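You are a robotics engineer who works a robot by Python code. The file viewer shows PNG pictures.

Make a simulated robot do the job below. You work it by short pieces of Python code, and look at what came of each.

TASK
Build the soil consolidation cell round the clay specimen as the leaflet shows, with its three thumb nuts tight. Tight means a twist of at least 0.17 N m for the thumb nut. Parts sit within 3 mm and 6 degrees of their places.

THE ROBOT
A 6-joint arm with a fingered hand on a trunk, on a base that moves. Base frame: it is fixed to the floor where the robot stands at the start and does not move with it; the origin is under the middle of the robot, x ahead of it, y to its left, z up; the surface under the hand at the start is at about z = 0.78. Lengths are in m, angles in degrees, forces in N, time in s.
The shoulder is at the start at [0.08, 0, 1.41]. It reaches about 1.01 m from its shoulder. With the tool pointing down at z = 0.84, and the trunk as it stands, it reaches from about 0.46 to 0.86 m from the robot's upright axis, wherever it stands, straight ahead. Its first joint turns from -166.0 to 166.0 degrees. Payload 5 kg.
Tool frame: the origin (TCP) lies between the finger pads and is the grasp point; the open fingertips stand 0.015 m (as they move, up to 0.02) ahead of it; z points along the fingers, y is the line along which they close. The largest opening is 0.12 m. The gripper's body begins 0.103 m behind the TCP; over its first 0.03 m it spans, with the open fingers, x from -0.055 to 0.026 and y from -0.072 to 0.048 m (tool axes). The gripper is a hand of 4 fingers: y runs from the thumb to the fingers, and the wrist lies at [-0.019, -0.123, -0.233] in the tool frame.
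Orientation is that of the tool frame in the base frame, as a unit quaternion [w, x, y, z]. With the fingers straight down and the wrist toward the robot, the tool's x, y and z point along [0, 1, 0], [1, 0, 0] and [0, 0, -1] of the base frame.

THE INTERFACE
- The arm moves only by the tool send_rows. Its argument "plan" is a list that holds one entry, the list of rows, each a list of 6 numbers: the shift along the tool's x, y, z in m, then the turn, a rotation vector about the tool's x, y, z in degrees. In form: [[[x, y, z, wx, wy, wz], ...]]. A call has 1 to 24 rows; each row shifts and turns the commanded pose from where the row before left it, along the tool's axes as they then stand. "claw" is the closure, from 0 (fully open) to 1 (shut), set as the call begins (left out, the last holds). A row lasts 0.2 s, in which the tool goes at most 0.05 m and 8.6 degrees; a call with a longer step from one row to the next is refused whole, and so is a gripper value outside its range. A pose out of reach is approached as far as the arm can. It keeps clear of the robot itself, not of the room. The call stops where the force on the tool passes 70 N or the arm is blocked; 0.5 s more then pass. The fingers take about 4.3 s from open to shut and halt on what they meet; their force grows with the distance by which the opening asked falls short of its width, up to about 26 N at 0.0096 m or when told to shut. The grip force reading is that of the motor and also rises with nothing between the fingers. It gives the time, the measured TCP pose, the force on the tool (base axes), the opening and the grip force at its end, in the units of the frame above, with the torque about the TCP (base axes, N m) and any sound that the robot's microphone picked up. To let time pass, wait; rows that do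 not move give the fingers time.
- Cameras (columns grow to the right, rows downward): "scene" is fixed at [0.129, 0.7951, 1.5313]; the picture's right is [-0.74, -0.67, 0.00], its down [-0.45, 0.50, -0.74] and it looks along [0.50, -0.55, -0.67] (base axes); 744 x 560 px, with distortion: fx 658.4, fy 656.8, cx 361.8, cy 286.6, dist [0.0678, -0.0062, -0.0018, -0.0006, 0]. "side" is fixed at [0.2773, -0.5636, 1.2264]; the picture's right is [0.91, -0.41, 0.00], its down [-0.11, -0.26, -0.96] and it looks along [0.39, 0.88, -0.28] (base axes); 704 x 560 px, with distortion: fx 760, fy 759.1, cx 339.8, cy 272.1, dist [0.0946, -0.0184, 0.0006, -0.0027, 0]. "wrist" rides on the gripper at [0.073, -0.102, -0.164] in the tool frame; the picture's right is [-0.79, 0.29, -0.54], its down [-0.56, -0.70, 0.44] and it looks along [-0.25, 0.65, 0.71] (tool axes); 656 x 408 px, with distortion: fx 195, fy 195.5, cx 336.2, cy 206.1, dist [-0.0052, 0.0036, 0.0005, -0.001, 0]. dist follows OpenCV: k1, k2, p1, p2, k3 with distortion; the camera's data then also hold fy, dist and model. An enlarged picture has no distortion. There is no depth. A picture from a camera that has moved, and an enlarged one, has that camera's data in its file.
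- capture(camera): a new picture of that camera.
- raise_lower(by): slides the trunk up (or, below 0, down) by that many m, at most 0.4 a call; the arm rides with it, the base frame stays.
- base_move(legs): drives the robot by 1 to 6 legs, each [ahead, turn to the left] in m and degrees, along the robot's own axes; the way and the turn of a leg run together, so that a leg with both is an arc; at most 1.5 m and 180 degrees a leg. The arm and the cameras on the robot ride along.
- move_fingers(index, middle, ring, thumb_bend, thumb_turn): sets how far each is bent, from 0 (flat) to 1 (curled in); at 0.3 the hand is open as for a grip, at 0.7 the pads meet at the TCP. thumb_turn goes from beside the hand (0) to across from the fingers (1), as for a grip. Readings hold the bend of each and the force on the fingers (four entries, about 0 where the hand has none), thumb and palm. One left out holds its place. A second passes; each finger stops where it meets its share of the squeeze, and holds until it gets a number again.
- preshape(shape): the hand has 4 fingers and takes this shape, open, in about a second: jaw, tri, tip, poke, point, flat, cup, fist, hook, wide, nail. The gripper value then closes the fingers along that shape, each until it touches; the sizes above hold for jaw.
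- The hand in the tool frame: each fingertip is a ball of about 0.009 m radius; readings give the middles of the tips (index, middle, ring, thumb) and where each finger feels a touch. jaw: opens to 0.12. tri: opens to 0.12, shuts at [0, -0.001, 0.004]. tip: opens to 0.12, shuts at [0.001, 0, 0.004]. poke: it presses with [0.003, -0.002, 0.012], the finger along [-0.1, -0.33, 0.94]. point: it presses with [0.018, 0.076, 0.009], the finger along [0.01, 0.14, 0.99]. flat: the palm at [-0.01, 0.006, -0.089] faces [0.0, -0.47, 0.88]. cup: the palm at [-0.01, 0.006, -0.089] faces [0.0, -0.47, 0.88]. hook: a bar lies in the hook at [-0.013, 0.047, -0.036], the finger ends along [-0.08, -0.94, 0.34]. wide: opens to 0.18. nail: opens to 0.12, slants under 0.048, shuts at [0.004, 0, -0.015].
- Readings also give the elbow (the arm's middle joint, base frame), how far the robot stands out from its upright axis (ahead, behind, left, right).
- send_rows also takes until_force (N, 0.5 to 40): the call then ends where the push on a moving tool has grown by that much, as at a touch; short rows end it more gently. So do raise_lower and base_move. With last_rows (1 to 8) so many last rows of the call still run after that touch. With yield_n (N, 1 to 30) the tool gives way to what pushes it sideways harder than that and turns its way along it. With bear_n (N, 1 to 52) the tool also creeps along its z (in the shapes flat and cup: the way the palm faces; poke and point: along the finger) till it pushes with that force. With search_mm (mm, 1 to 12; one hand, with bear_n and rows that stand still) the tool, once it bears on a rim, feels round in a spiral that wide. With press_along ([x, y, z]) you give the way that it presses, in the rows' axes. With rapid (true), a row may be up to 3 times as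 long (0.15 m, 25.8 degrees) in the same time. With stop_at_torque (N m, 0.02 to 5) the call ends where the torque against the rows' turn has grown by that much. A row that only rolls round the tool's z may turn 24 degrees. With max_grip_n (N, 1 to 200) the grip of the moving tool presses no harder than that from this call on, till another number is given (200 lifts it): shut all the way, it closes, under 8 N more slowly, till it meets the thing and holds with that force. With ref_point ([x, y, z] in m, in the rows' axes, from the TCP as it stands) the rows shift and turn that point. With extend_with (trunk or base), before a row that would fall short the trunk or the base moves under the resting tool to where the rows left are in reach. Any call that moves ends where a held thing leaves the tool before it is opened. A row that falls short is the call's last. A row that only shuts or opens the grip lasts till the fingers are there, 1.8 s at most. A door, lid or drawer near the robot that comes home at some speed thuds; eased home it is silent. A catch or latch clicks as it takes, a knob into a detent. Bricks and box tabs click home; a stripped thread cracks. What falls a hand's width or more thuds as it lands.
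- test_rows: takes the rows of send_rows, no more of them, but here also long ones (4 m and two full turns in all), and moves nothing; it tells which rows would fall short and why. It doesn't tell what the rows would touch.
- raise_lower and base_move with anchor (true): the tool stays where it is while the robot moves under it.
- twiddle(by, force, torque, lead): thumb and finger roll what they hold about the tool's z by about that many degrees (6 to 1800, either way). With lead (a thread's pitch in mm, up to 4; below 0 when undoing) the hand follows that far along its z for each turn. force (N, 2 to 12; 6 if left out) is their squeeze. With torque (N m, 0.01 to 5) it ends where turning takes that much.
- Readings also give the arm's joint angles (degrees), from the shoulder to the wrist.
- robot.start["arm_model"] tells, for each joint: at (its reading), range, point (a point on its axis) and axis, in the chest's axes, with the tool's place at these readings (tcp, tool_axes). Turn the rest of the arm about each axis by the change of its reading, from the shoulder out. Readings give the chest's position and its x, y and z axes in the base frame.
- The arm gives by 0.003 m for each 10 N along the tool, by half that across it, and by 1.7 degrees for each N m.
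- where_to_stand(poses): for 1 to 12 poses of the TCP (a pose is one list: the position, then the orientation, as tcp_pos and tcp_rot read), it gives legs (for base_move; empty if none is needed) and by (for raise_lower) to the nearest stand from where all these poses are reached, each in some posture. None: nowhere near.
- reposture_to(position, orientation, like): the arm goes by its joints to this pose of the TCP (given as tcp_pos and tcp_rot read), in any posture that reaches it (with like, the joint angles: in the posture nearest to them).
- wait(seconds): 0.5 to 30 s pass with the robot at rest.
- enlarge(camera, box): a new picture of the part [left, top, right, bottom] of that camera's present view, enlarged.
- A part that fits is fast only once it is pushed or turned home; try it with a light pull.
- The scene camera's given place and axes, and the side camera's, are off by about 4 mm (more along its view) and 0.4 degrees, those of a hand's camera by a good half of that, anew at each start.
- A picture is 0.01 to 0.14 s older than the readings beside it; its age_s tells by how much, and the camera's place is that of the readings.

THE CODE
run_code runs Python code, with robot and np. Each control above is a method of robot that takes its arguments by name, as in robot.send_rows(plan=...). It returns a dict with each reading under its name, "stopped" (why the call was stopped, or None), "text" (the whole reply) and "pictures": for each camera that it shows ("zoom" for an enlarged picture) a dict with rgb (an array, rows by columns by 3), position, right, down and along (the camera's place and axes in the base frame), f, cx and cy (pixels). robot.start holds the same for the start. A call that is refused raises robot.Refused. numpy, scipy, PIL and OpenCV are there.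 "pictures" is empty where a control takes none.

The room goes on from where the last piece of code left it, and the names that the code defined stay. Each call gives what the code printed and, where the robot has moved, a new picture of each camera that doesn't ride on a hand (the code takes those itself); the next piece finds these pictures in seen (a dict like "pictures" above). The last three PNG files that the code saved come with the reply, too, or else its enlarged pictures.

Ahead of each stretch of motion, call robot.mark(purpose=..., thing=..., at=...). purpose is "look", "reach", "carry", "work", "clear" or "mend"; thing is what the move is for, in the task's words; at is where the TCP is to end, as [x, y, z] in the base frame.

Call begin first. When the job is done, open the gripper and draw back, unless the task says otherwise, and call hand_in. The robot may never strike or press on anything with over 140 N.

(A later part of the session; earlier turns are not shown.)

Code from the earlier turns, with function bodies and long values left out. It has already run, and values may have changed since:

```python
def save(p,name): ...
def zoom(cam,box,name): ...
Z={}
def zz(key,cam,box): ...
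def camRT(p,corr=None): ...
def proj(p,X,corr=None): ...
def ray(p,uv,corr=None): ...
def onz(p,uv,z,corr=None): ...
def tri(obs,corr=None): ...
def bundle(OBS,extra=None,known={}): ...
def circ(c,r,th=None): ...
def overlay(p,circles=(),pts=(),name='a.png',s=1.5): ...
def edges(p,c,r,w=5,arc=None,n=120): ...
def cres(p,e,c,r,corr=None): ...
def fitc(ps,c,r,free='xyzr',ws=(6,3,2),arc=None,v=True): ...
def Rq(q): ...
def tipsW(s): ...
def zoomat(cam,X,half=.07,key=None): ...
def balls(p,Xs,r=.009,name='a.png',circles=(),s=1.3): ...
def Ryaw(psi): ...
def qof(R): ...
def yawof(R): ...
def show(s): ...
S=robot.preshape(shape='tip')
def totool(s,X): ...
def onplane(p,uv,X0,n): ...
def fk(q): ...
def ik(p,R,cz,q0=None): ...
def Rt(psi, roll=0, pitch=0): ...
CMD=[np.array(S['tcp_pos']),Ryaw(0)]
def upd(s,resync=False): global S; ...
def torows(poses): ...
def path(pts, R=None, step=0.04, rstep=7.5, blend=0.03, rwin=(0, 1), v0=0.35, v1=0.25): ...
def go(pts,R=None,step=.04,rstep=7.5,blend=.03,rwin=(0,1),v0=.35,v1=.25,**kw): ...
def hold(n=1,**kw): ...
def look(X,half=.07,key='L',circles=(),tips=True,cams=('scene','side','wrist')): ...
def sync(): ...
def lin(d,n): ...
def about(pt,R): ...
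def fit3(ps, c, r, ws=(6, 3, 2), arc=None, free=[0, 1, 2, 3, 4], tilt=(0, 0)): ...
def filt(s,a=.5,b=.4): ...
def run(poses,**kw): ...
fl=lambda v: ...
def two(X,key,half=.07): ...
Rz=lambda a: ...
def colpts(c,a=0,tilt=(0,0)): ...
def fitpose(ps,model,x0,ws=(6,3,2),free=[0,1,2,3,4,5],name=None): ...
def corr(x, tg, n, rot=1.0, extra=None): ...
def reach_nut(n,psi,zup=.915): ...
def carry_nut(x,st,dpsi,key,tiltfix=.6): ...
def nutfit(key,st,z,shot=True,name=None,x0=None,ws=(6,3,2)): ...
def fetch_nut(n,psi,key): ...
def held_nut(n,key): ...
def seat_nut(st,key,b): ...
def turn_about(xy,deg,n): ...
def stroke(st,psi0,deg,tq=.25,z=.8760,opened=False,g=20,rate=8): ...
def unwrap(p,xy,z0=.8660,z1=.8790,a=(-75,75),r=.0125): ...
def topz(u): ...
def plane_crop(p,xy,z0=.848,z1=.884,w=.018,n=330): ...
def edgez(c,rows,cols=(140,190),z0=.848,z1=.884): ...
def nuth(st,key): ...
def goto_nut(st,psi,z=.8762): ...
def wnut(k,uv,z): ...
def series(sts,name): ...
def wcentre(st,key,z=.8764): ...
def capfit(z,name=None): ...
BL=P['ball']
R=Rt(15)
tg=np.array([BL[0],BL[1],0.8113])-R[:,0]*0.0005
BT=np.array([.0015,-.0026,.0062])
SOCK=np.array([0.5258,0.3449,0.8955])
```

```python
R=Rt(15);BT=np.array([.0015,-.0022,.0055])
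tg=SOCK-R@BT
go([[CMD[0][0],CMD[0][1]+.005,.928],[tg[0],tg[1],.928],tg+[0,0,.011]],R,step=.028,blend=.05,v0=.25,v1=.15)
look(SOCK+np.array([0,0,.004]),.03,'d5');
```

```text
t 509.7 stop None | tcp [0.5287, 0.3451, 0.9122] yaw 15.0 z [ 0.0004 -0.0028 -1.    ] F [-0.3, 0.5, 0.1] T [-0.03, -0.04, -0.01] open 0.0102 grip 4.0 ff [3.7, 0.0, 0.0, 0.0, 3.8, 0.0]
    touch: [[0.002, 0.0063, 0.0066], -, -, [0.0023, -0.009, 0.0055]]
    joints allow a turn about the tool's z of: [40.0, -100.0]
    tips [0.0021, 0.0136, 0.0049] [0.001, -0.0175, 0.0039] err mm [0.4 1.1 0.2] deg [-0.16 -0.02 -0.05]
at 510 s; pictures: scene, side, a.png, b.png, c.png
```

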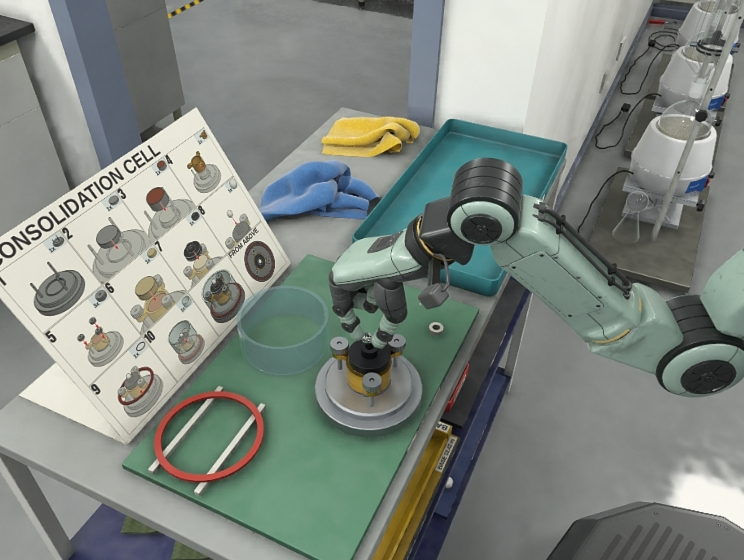

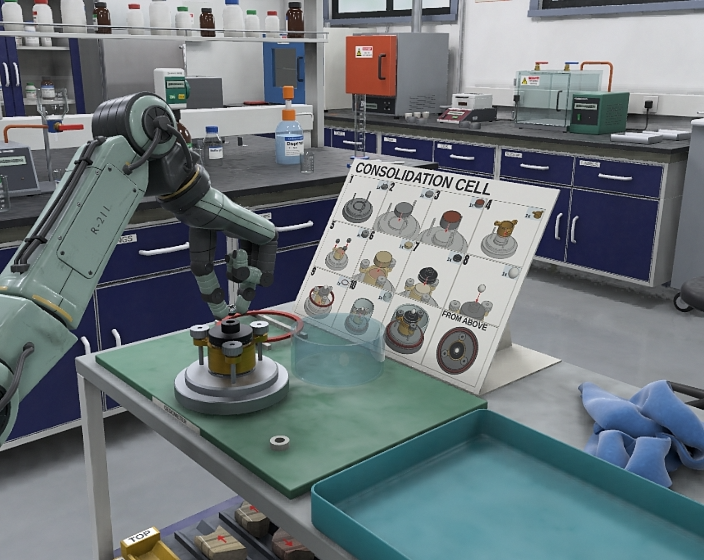

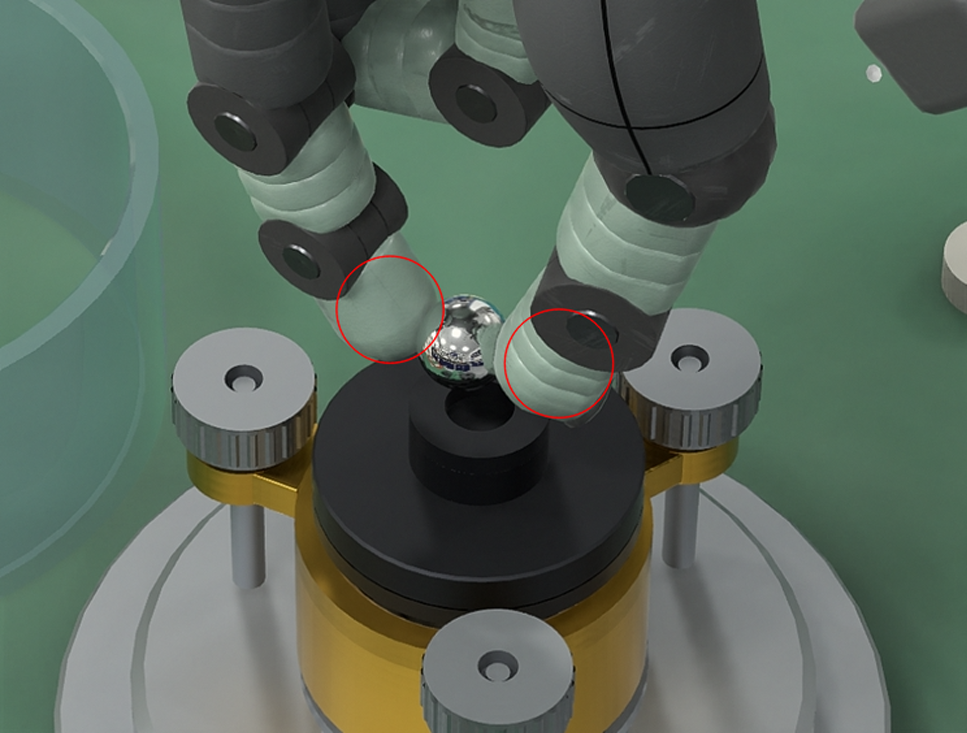

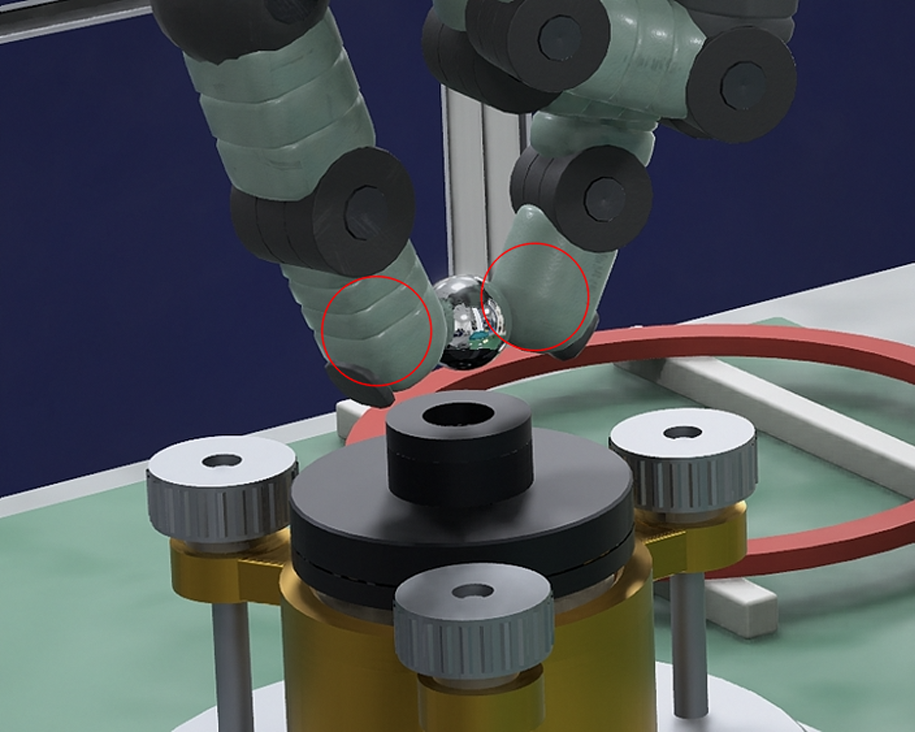

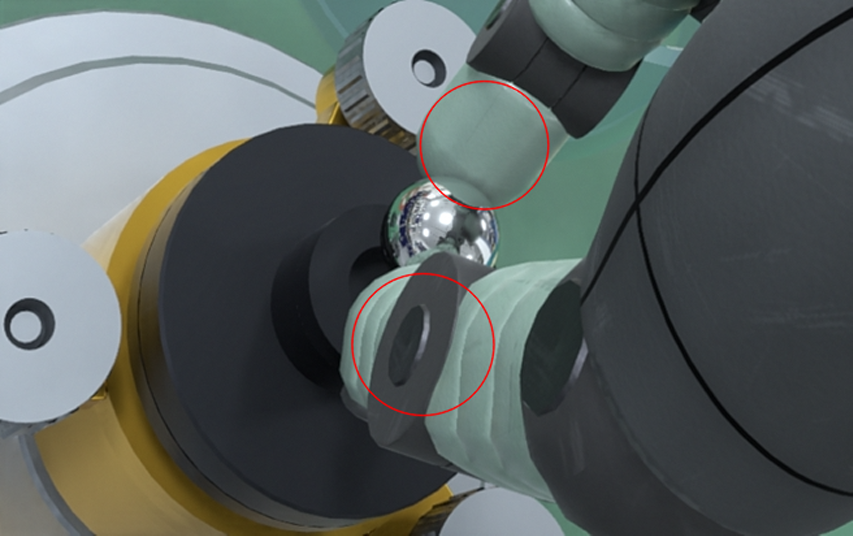

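```python
b,e=tri([('d5scene',np.array([465.5,341])/1.3),('d5side',np.array([466.5,322.5])/1.3)]);print(b,e,totool(S,b))
k,e=tri([('d5scene',np.array([479.5,403.5])/1.3),('d5side',np.array([458,414])/1.3)]);print(k,e)
print((b-k)*1000)
balls(Z['d5scene'],[b],name='a.png',s=1.3)
```

```text
[0.5281 0.3463 0.9057] [np.float64(0.17), np.float64(0.17)] [ 0.0014 -0.0003  0.0064]
[0.5258 0.3448 0.8906] [np.float64(0.14), np.float64(0.14)]
[ 2.2577  1.4876 15.1453]
at 510 s; pictures: a.png
```

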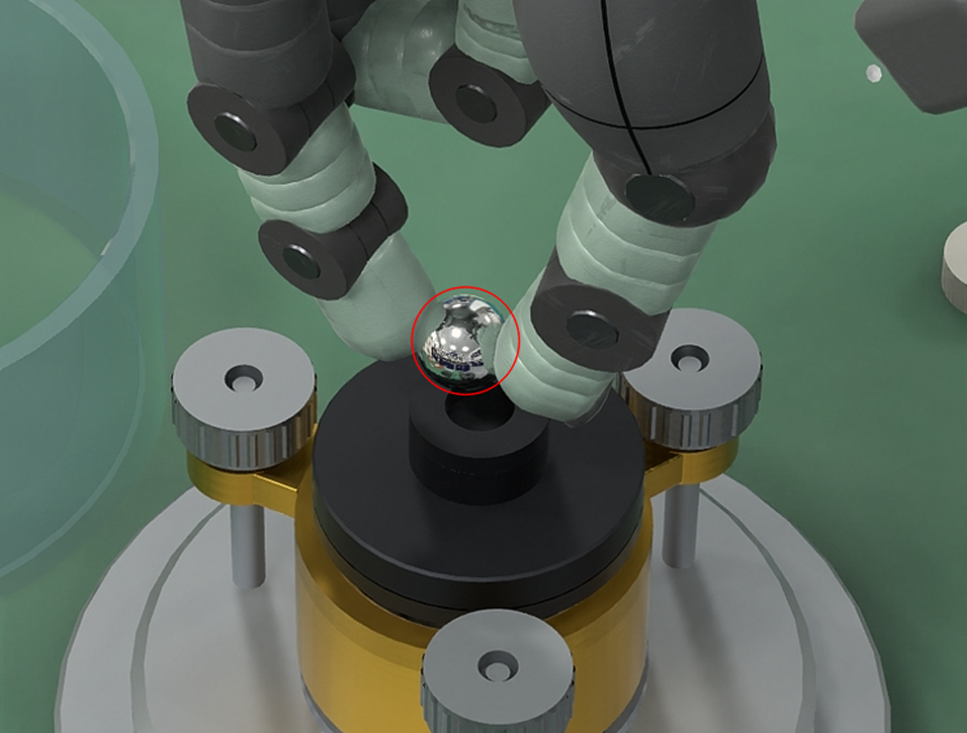

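```python
run(lin([-.0023,-.0015,-.007],3),until_force=2.5)
look(SOCK+np.array([0,0,.004]),.03,'d6',tips=False);
```

```text
t 510.8 stop None | tcp [0.5259, 0.3423, 0.9057] yaw 15.0 z [-0.0012 -0.0016 -1.    ] F [0.0, -0.4, 0.1] T [0.03, -0.03, 0.0] open 0.0099 grip 4.5 ff [3.7, 0.0, 0.1, 0.0, 3.5, 0.0]
    touch: [[0.0021, 0.0055, 0.0057], -, -, [0.0015, -0.0102, 0.0052]]
    joints allow a turn about the tool's z of: [40.0, -100.0]
    tips [0.0021, 0.0136, 0.0049] [-0.0006, -0.0182, 0.0041] err mm [-0.3 -0.8  0.6] deg [-0.03  0.08 -0.03]
at 511 s; pictures: scene, side, a.png, b.png, c.png
```

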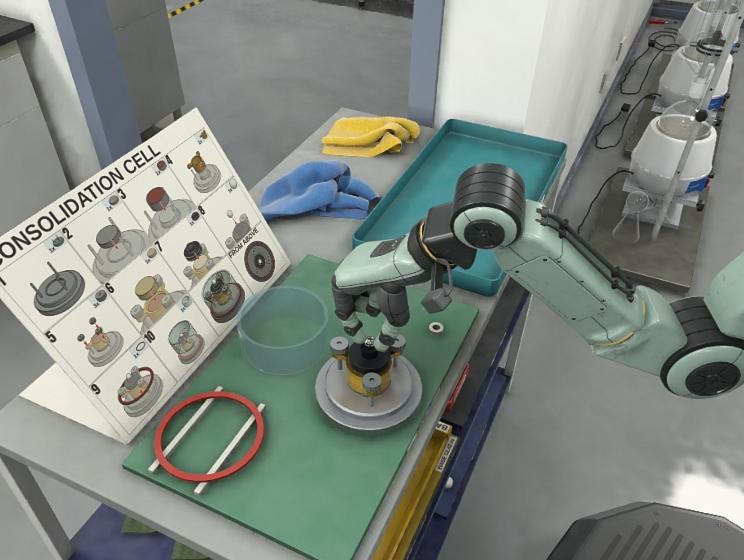

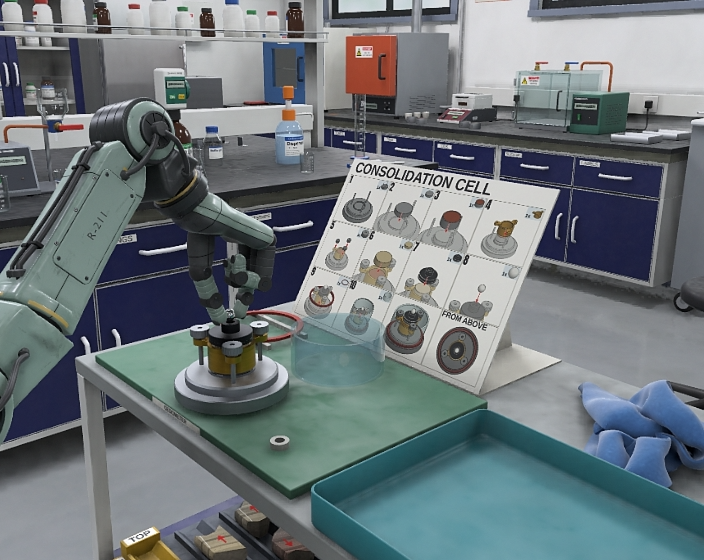

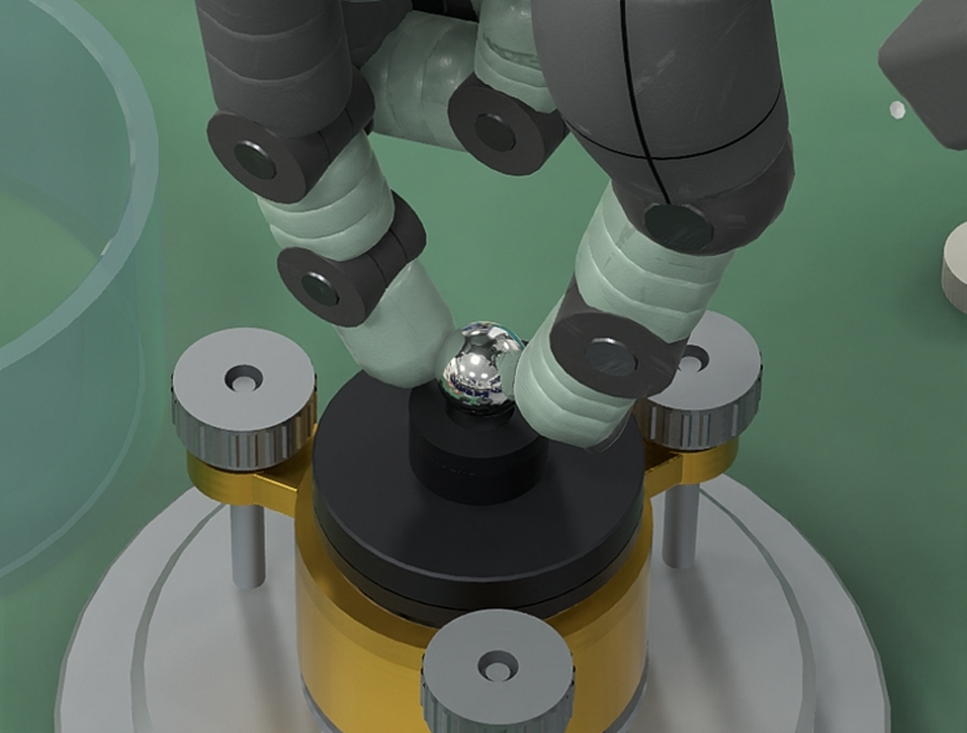

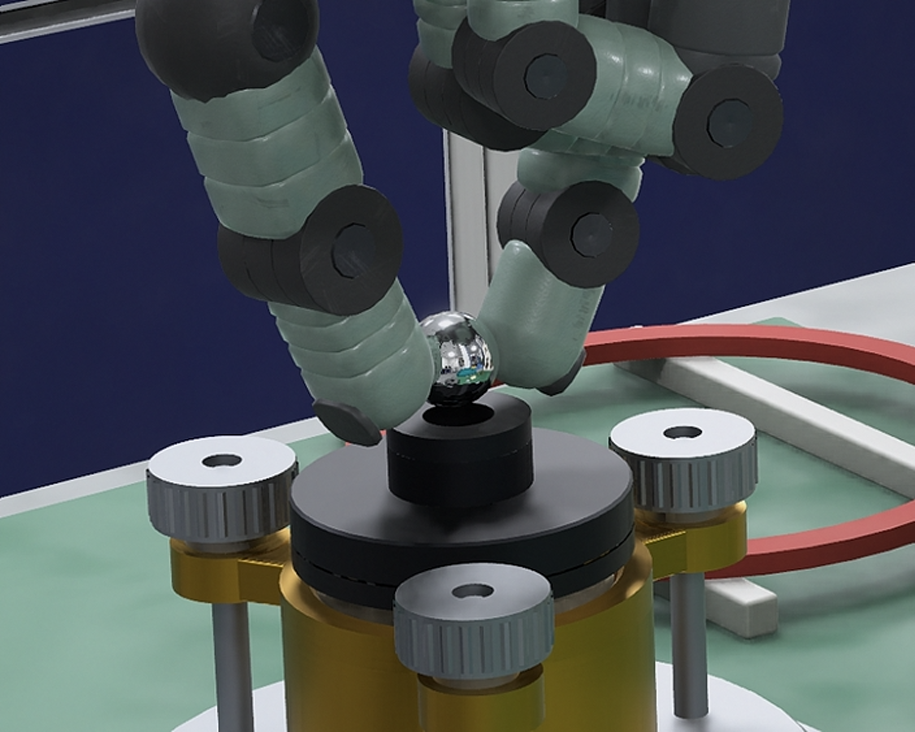

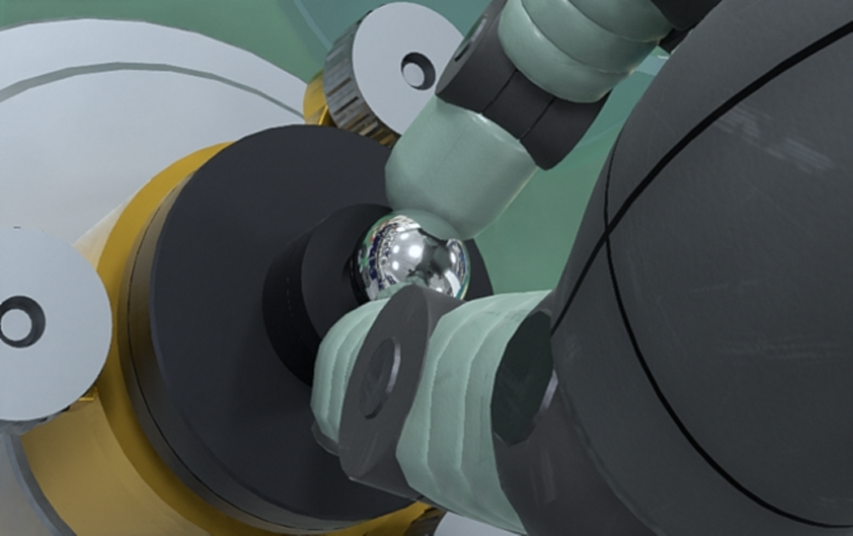

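```python
b,e=tri([('d6scene',np.array([484,368])/1.3),('d6side',np.array([452,359])/1.3)]);print(b,e,(b-k)*1000)
d=k-b
run(lin([d[0]*.8,d[1]*.8,d[2]+.0053-.0005],4),until_force=1.5)
look(SOCK+np.array([0,0,.004]),.03,'d7',tips=False);
```

```text
[0.525  0.345  0.9002] [np.float64(0.1), np.float64(0.1)] [-0.8023  0.1152  9.6361]
t 512.4 stop stopped in row 4: the force on the tool changed by as much as was asked; the commanded pose now lies on the row's line, as far along as the tool got | tcp [0.5263, 0.3429, 0.901] yaw 15.0 z [-0.0012 -0.0016 -1.    ] F [-0.2, -0.8, -0.1] T [0.01, 0.02, 0.03] open 0.0099 grip 3.6 ff [4.2, 0.0, 0.0, 0.0, 3.9, 0.0]
    touch: [[0.0021, 0.0063, 0.0076], -, -, [0.0003, -0.0106, 0.0059]]
    joints allow a turn about the tool's z of: [50.0, -100.0]
    stopped in row 4: the force on the tool changed by as much as was asked; the commanded pose now lies on the row's line, as far along as the tool got
    tips [0.0021, 0.0136, 0.0049] [-0.0006, -0.0182, 0.0041] err mm [0. 0. 0.] deg [-0.02  0.05 -0.02]
at 512 s; pictures: scene, side, a.png, b.png, c.png
```

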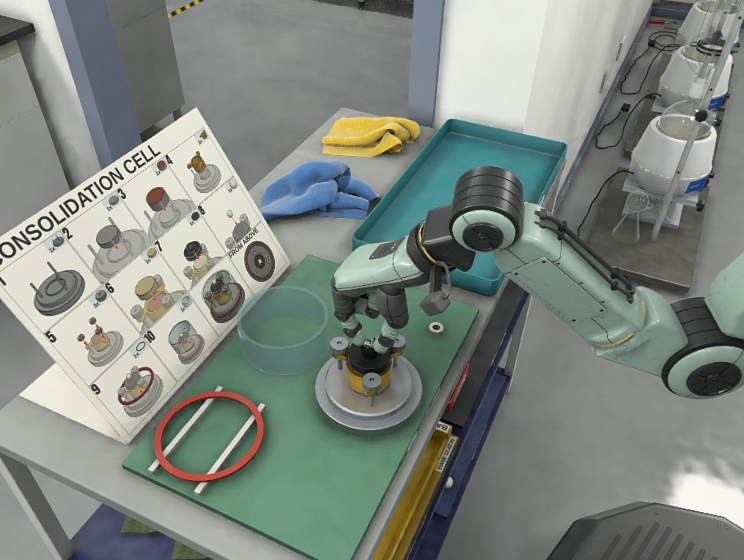

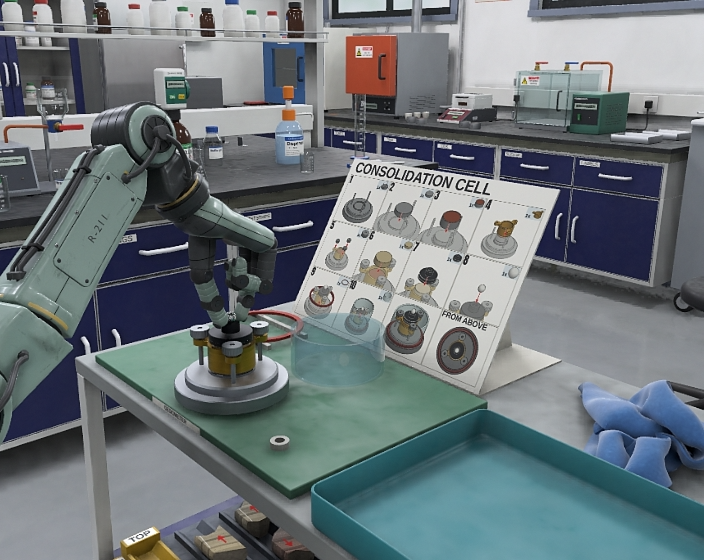

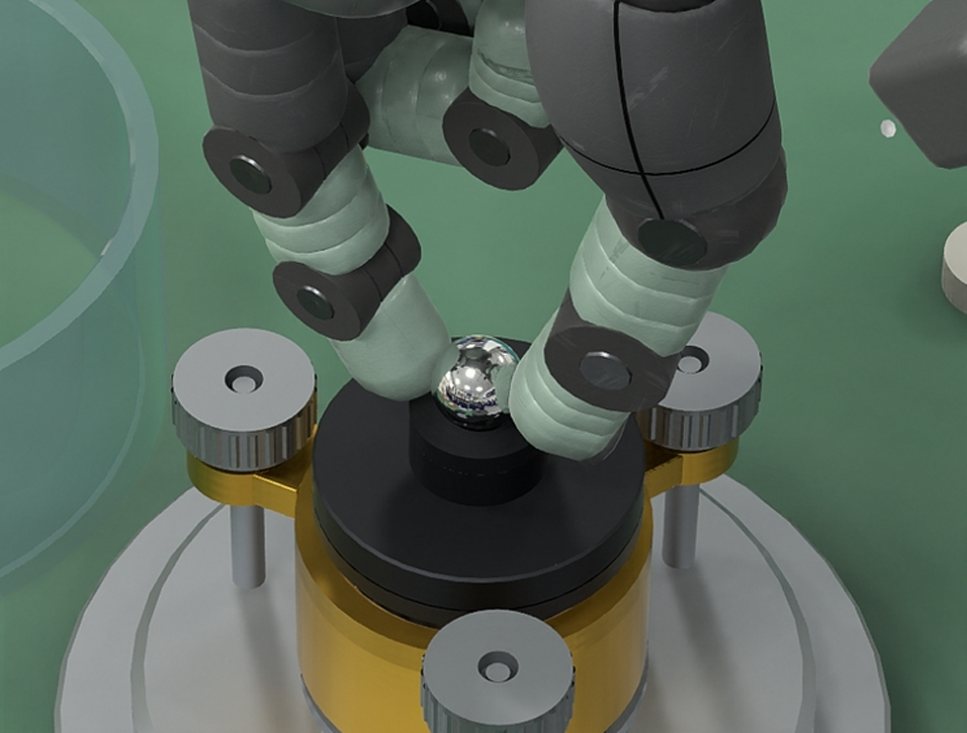

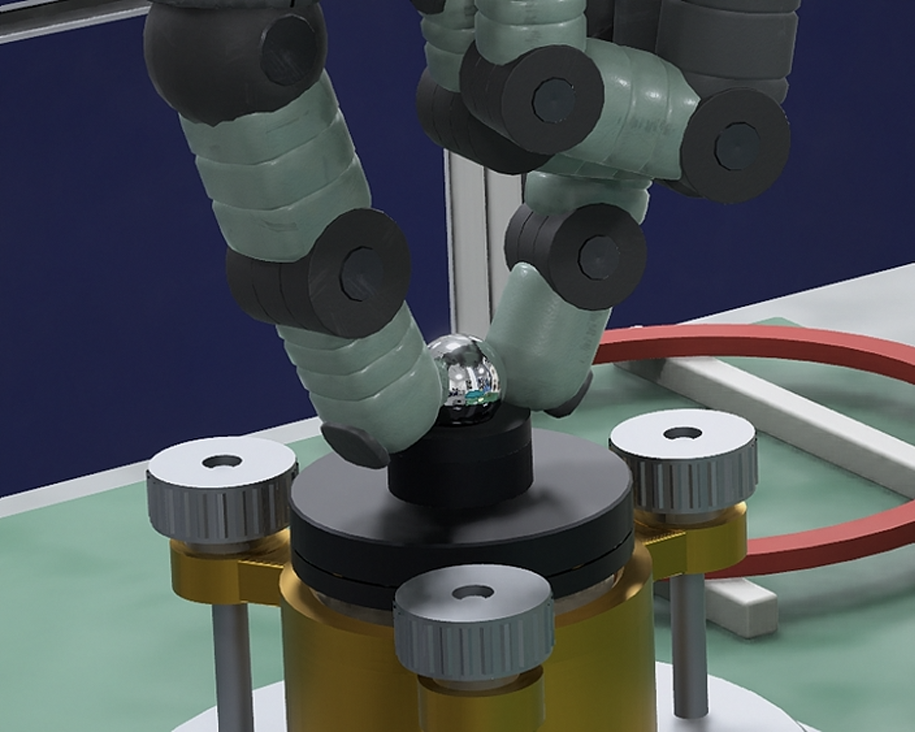

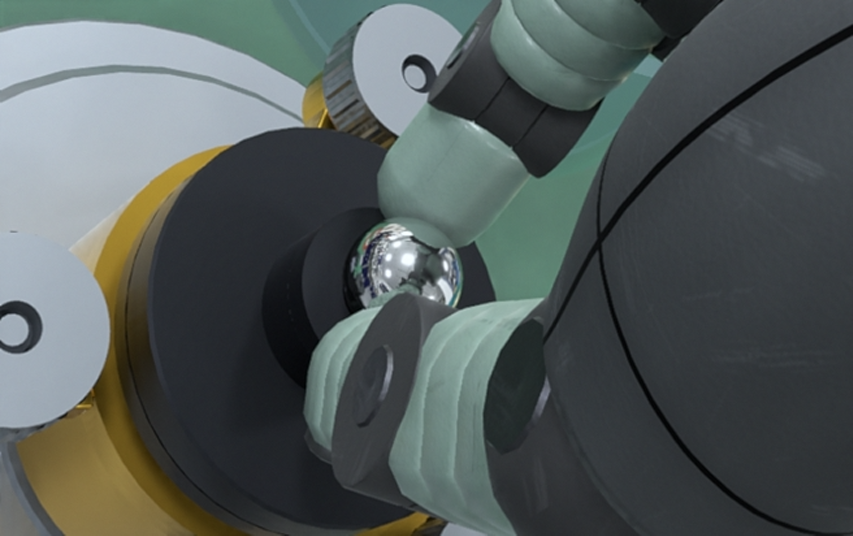

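```python
robot.mark(purpose="clear",thing="steel ball",at=fl(CMD[0]+[.01,.02,.05]))
hold(1,claw=.70)
look(SOCK+np.array([0,0,.004]),.03,'d8',tips=False,cams=('scene','side'));
```

```text
t 514.1 stop None | tcp [0.5264, 0.343, 0.9006] yaw 15.0 z [-0.0012 -0.0016 -1.    ] F [-0.3, 0.0, 0.2] T [-0.01, -0.01, 0.0] open 0.0386 grip 0.1 ff [0.0, 0.1, 0.1, 0.1, 0.0, 0.1]
    mean force: [-0.05, 0.01, 0.6]
    joints allow a turn about the tool's z of: [50.0, -100.0]
    tips [0.0, 0.0279, 0.0049] [0.0002, -0.0284, 0.0029] err mm [ 0.1  0.1 -0.4] deg [-0.01  0.03 -0.01]
at 514 s; pictures: scene, side, a.png, b.png
```

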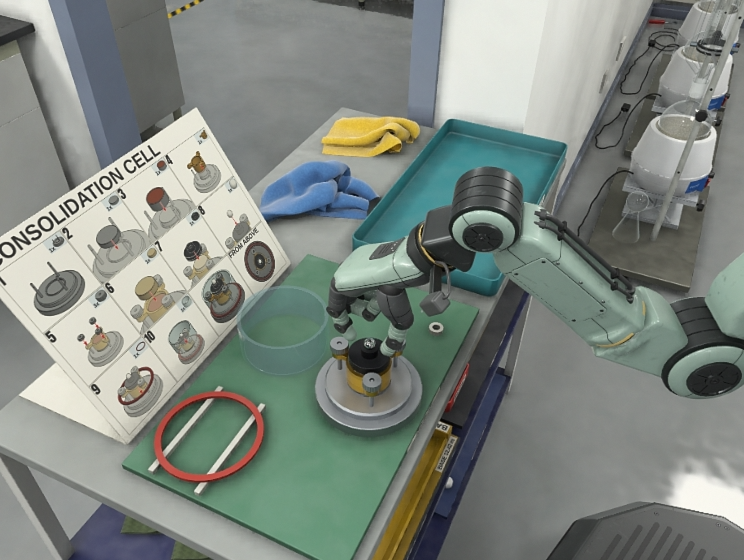

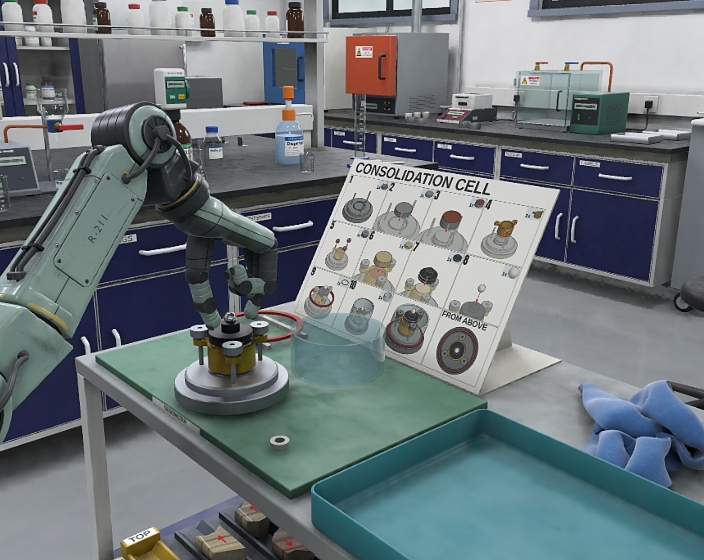

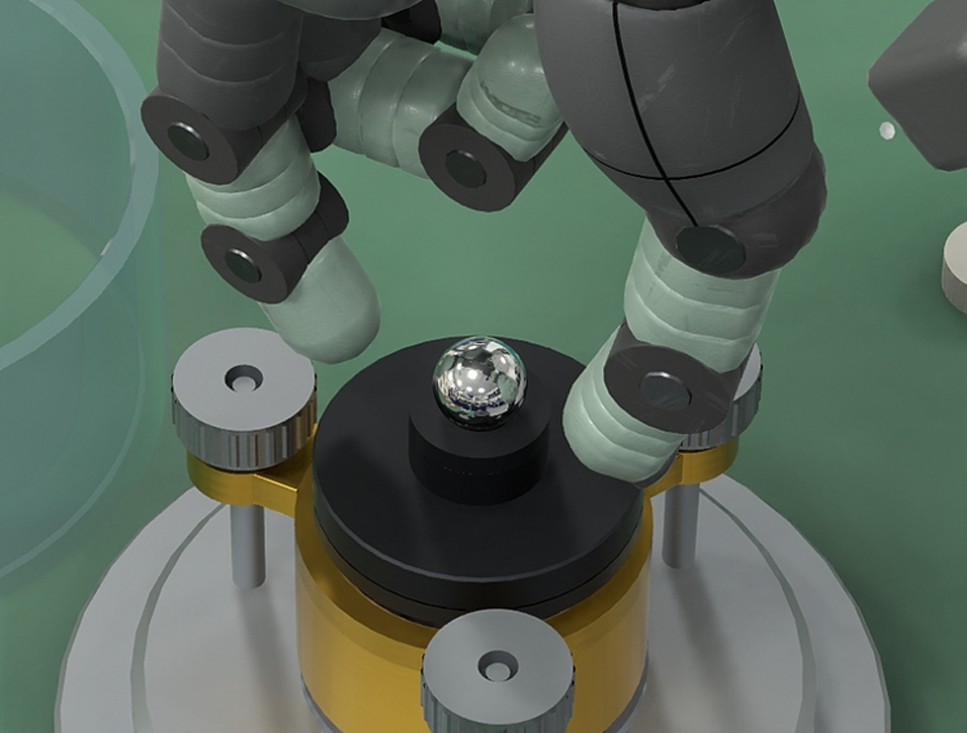

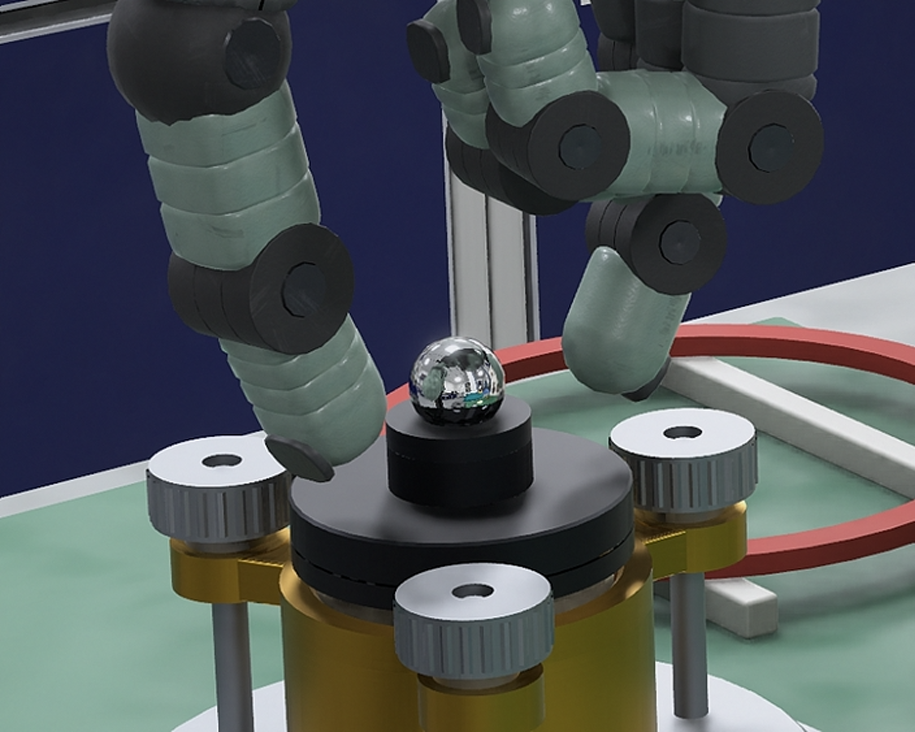

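```python
BALL,e=tri([('d8scene',np.array([480.5,383])/1.3),('d8side',np.array([457.5,384])/1.3)]);print(BALL,e)
T=lambda v,s=None: np.array((s or S)['tcp_pos'])+Rq((s or S)['tcp_rot'])@np.array(v)
ps=two(T([0,0,-.085]),'palm',.1)
pts=[T([-.01,.006,-.089]),T([0,0,-.103]),T([-.055,.006,-.089]),T([.026,.006,-.089])]
overlay(ps[0],pts=pts,name='a.png');overlay(ps[1],pts=pts,name='b.png')
w=robot.capture(camera='wrist')['pictures']['wrist'];w['cam']='wrist';overlay(w,pts=pts,name='c.png')
for p in ps: print(proj(p,np.array(pts))*1.5)
```

```text
[0.5258 0.3448 0.8958] [np.float64(0.02), np.float64(0.02)]
[[555.5859 361.5323]
 [560.91   345.6949]
 [664.4855 220.3508]
 [462.5522 482.1447]]
[[578.8192 405.7052]
 [520.1864 327.7171]
 [710.9406 453.8642]
 [479.5977 369.5384]]
at 514 s; pictures: a.png, b.png, c.png
```

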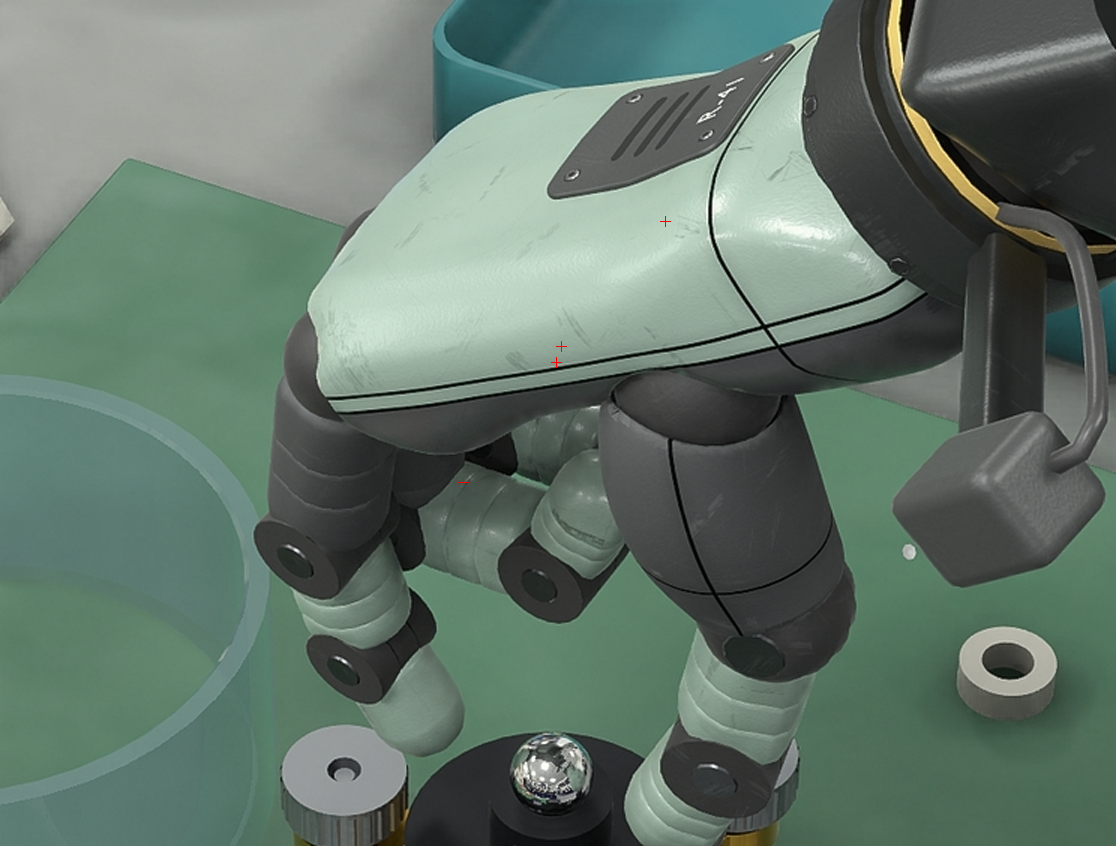

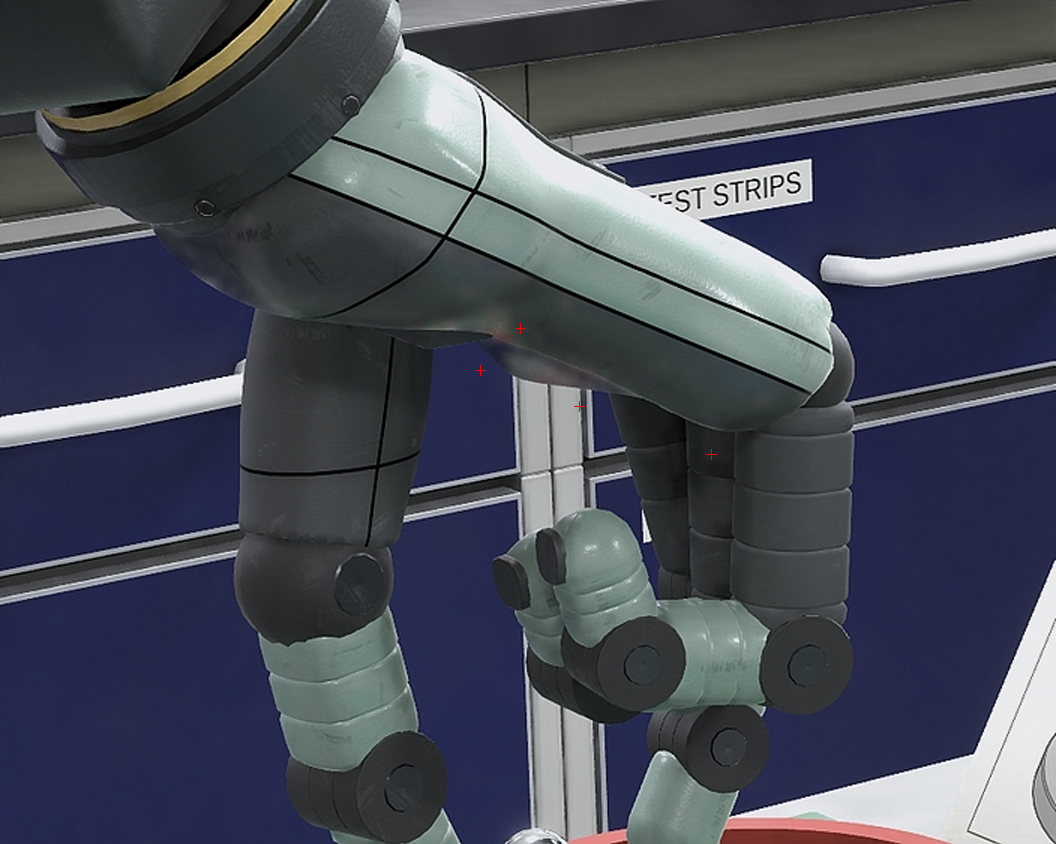

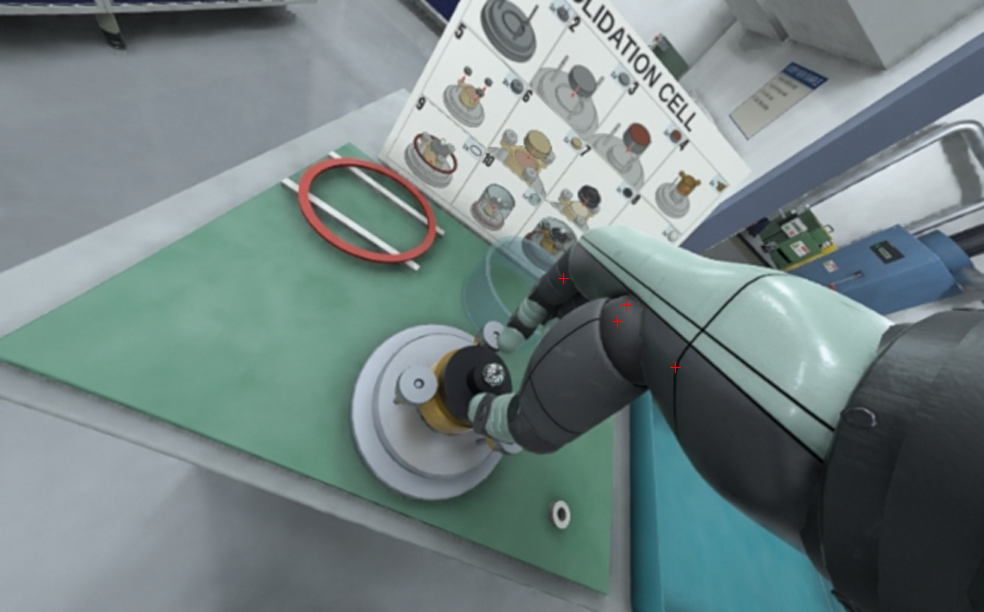

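```python
RC=np.array([0.6295,0.5425,0.803])
p=zoomat('scene',RC+[.04,0,.02],.13,'rg_scene');overlay(p,[(RC+[0,0,.0025],.0701),(RC+[0,0,.0025],.0618)],name='a.png',s=1.3)
p=zoomat('wrist',RC+[.04,0,.02],.15,'rg_wrist');overlay(p,[(RC+[0,0,.0025],.0701),(RC+[0,0,.0025],.0618)],name='b.png',s=1.3)
for c in ('scene','side'):
    q=robot.capture(camera=c)['pictures'][c];q['cam']=c;Z['f'+c]=q
for n,a,b in [('TR',(196,107),(560,190)),('BR',(291,263),(479,395)),('9',(96,389),(313,280)),('5',(80,334),(331,234)),('10',(150,341),(352,286))]:
    print(n,tri([('fscene',a),('fside',b)]))
```

```text
TR (array([0.9721, 0.2562, 1.0459]), [np.float64(0.27), np.float64(0.27)])
BR (array([0.8283, 0.2142, 0.7846]), [np.float64(0.05), np.float64(0.05)])
9 (array([0.7557, 0.6146, 0.8493]), [np.float64(6.05), np.float64(6.05)])
5 (array([0.7808, 0.6008, 0.9293]), [np.float64(1.52), np.float64(1.52)])
10 (array([0.781 , 0.5192, 0.8566]), [np.float64(1.23), np.float64(1.23)])
at 514 s; pictures: a.png, b.png
```

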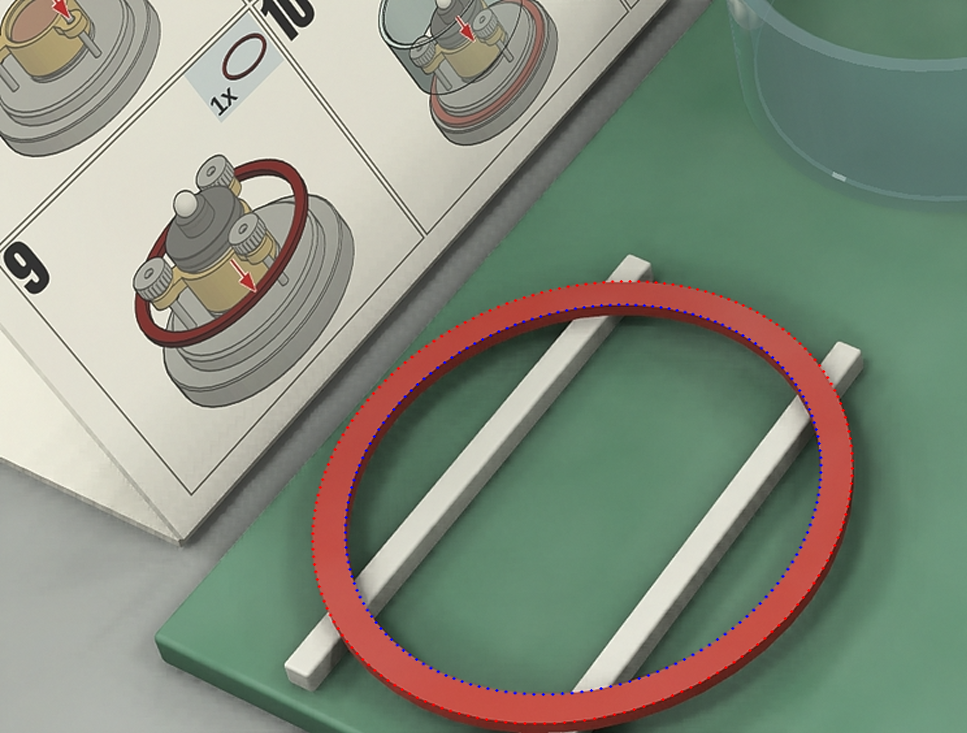

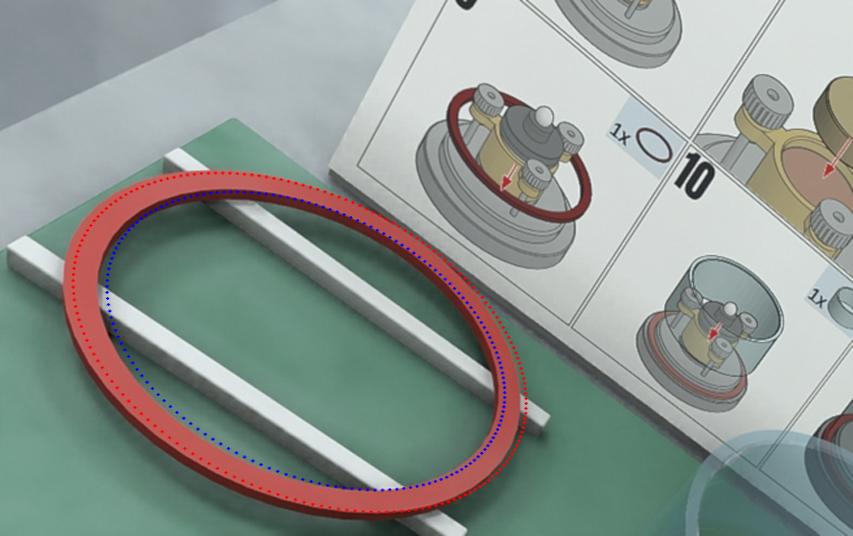

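```python
R=Rt(16)
TG=RC+R[:,0]*.002
robot.mark(purpose="reach",thing="seal ring",at=fl(TG))
go([CMD[0]+[0,0,.04],[.60,.49,.935],[TG[0]-.003,TG[1],.865]],R,step=.04,blend=.04,claw=0,max_grip_n=200)
upd(robot.preshape(shape='wide'))
print(S['text'])
ps=look(RC+[0,0,.06],.14,'e1')
```

```text
t 516.5 stop None | tcp [0.6245, 0.5447, 0.8654] yaw 15.8 z [-0.0008 -0.0044 -1.    ] F [-0.6, 0.5, -0.6] T [-0.02, -0.01, -0.01] open 0.1157 grip 0.0 ff [0.1, 0.1, 0.0, 0.1, 0.0, 0.0]
    joints allow a turn about the tool's z of: [40.0, -80.0]
    tips [-0.0003, 0.0678, 0.0034] [0.0001, -0.0701, 0.0019] err mm [-1.4  0.3  0.4] deg [-0.25  0.05 -0.15]
t 517.4 stop None | tcp [0.6246, 0.5443, 0.8653] yaw 15.9 z [-0.0012 -0.0016 -1.    ] F [0.2, 0.6, 0.0] T [0.02, -0.04, 0.02] open 0.1784 grip 0.1 ff [0.2, 0.1, 0.0, 0.0, 0.1, 0.0]
    tips [0.0083, 0.0971, -0.018] [0.0003, -0.0999, -0.0177] err mm [-0.6 -0.3  0.1] deg [0.01 0.05 0.  ]
clock: 517.4
tcp_pos: [0.6246, 0.5443, 0.8653]
tcp_rot: [0.0, 0.602, 0.798, -0.001]
wrist_force: [0.2, 0.6, 0.0]
ft_torque: [0.02, -0.04, 0.02]
opening: 0.1784
gripper_force: 0.1
shape: wide
bend: [0.15, 0.17, 0.16, 0.0, 1.0]
finger forces: [0.2, 0.1, 0.0, 0.0, 0.1, 0.0]
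fingertips: [[0.0083, 0.0971, -0.018], [-0.0137, 0.0974, -0.0172], [-0.0362, 0.0934, -0.0191], [0.0003, -0.0999, -0.0177]]
joint angles: [-48.7, 45.4, 0.0, 58.9, -20.0, -73.1, 33.3]
elbow: [0.2897, 0.2378, 1.0529]
trunk travel left (down, up): [-0.59, 0.25]
robot x, y, heading: [-0.0024, 0.0034, 0.1]
stands out: [0.743, 0.296, 0.601, 0.338]
chest position: [0.0008, 0.0003, 1.3098]
chest axes: [[1.0, 0.0, -0.0001], [0.0, 1.0, -0.0002], [0.0001, 0.0002, 1.0]]
at 517 s; pictures: scene, side, a.png, b.png, c.png
```

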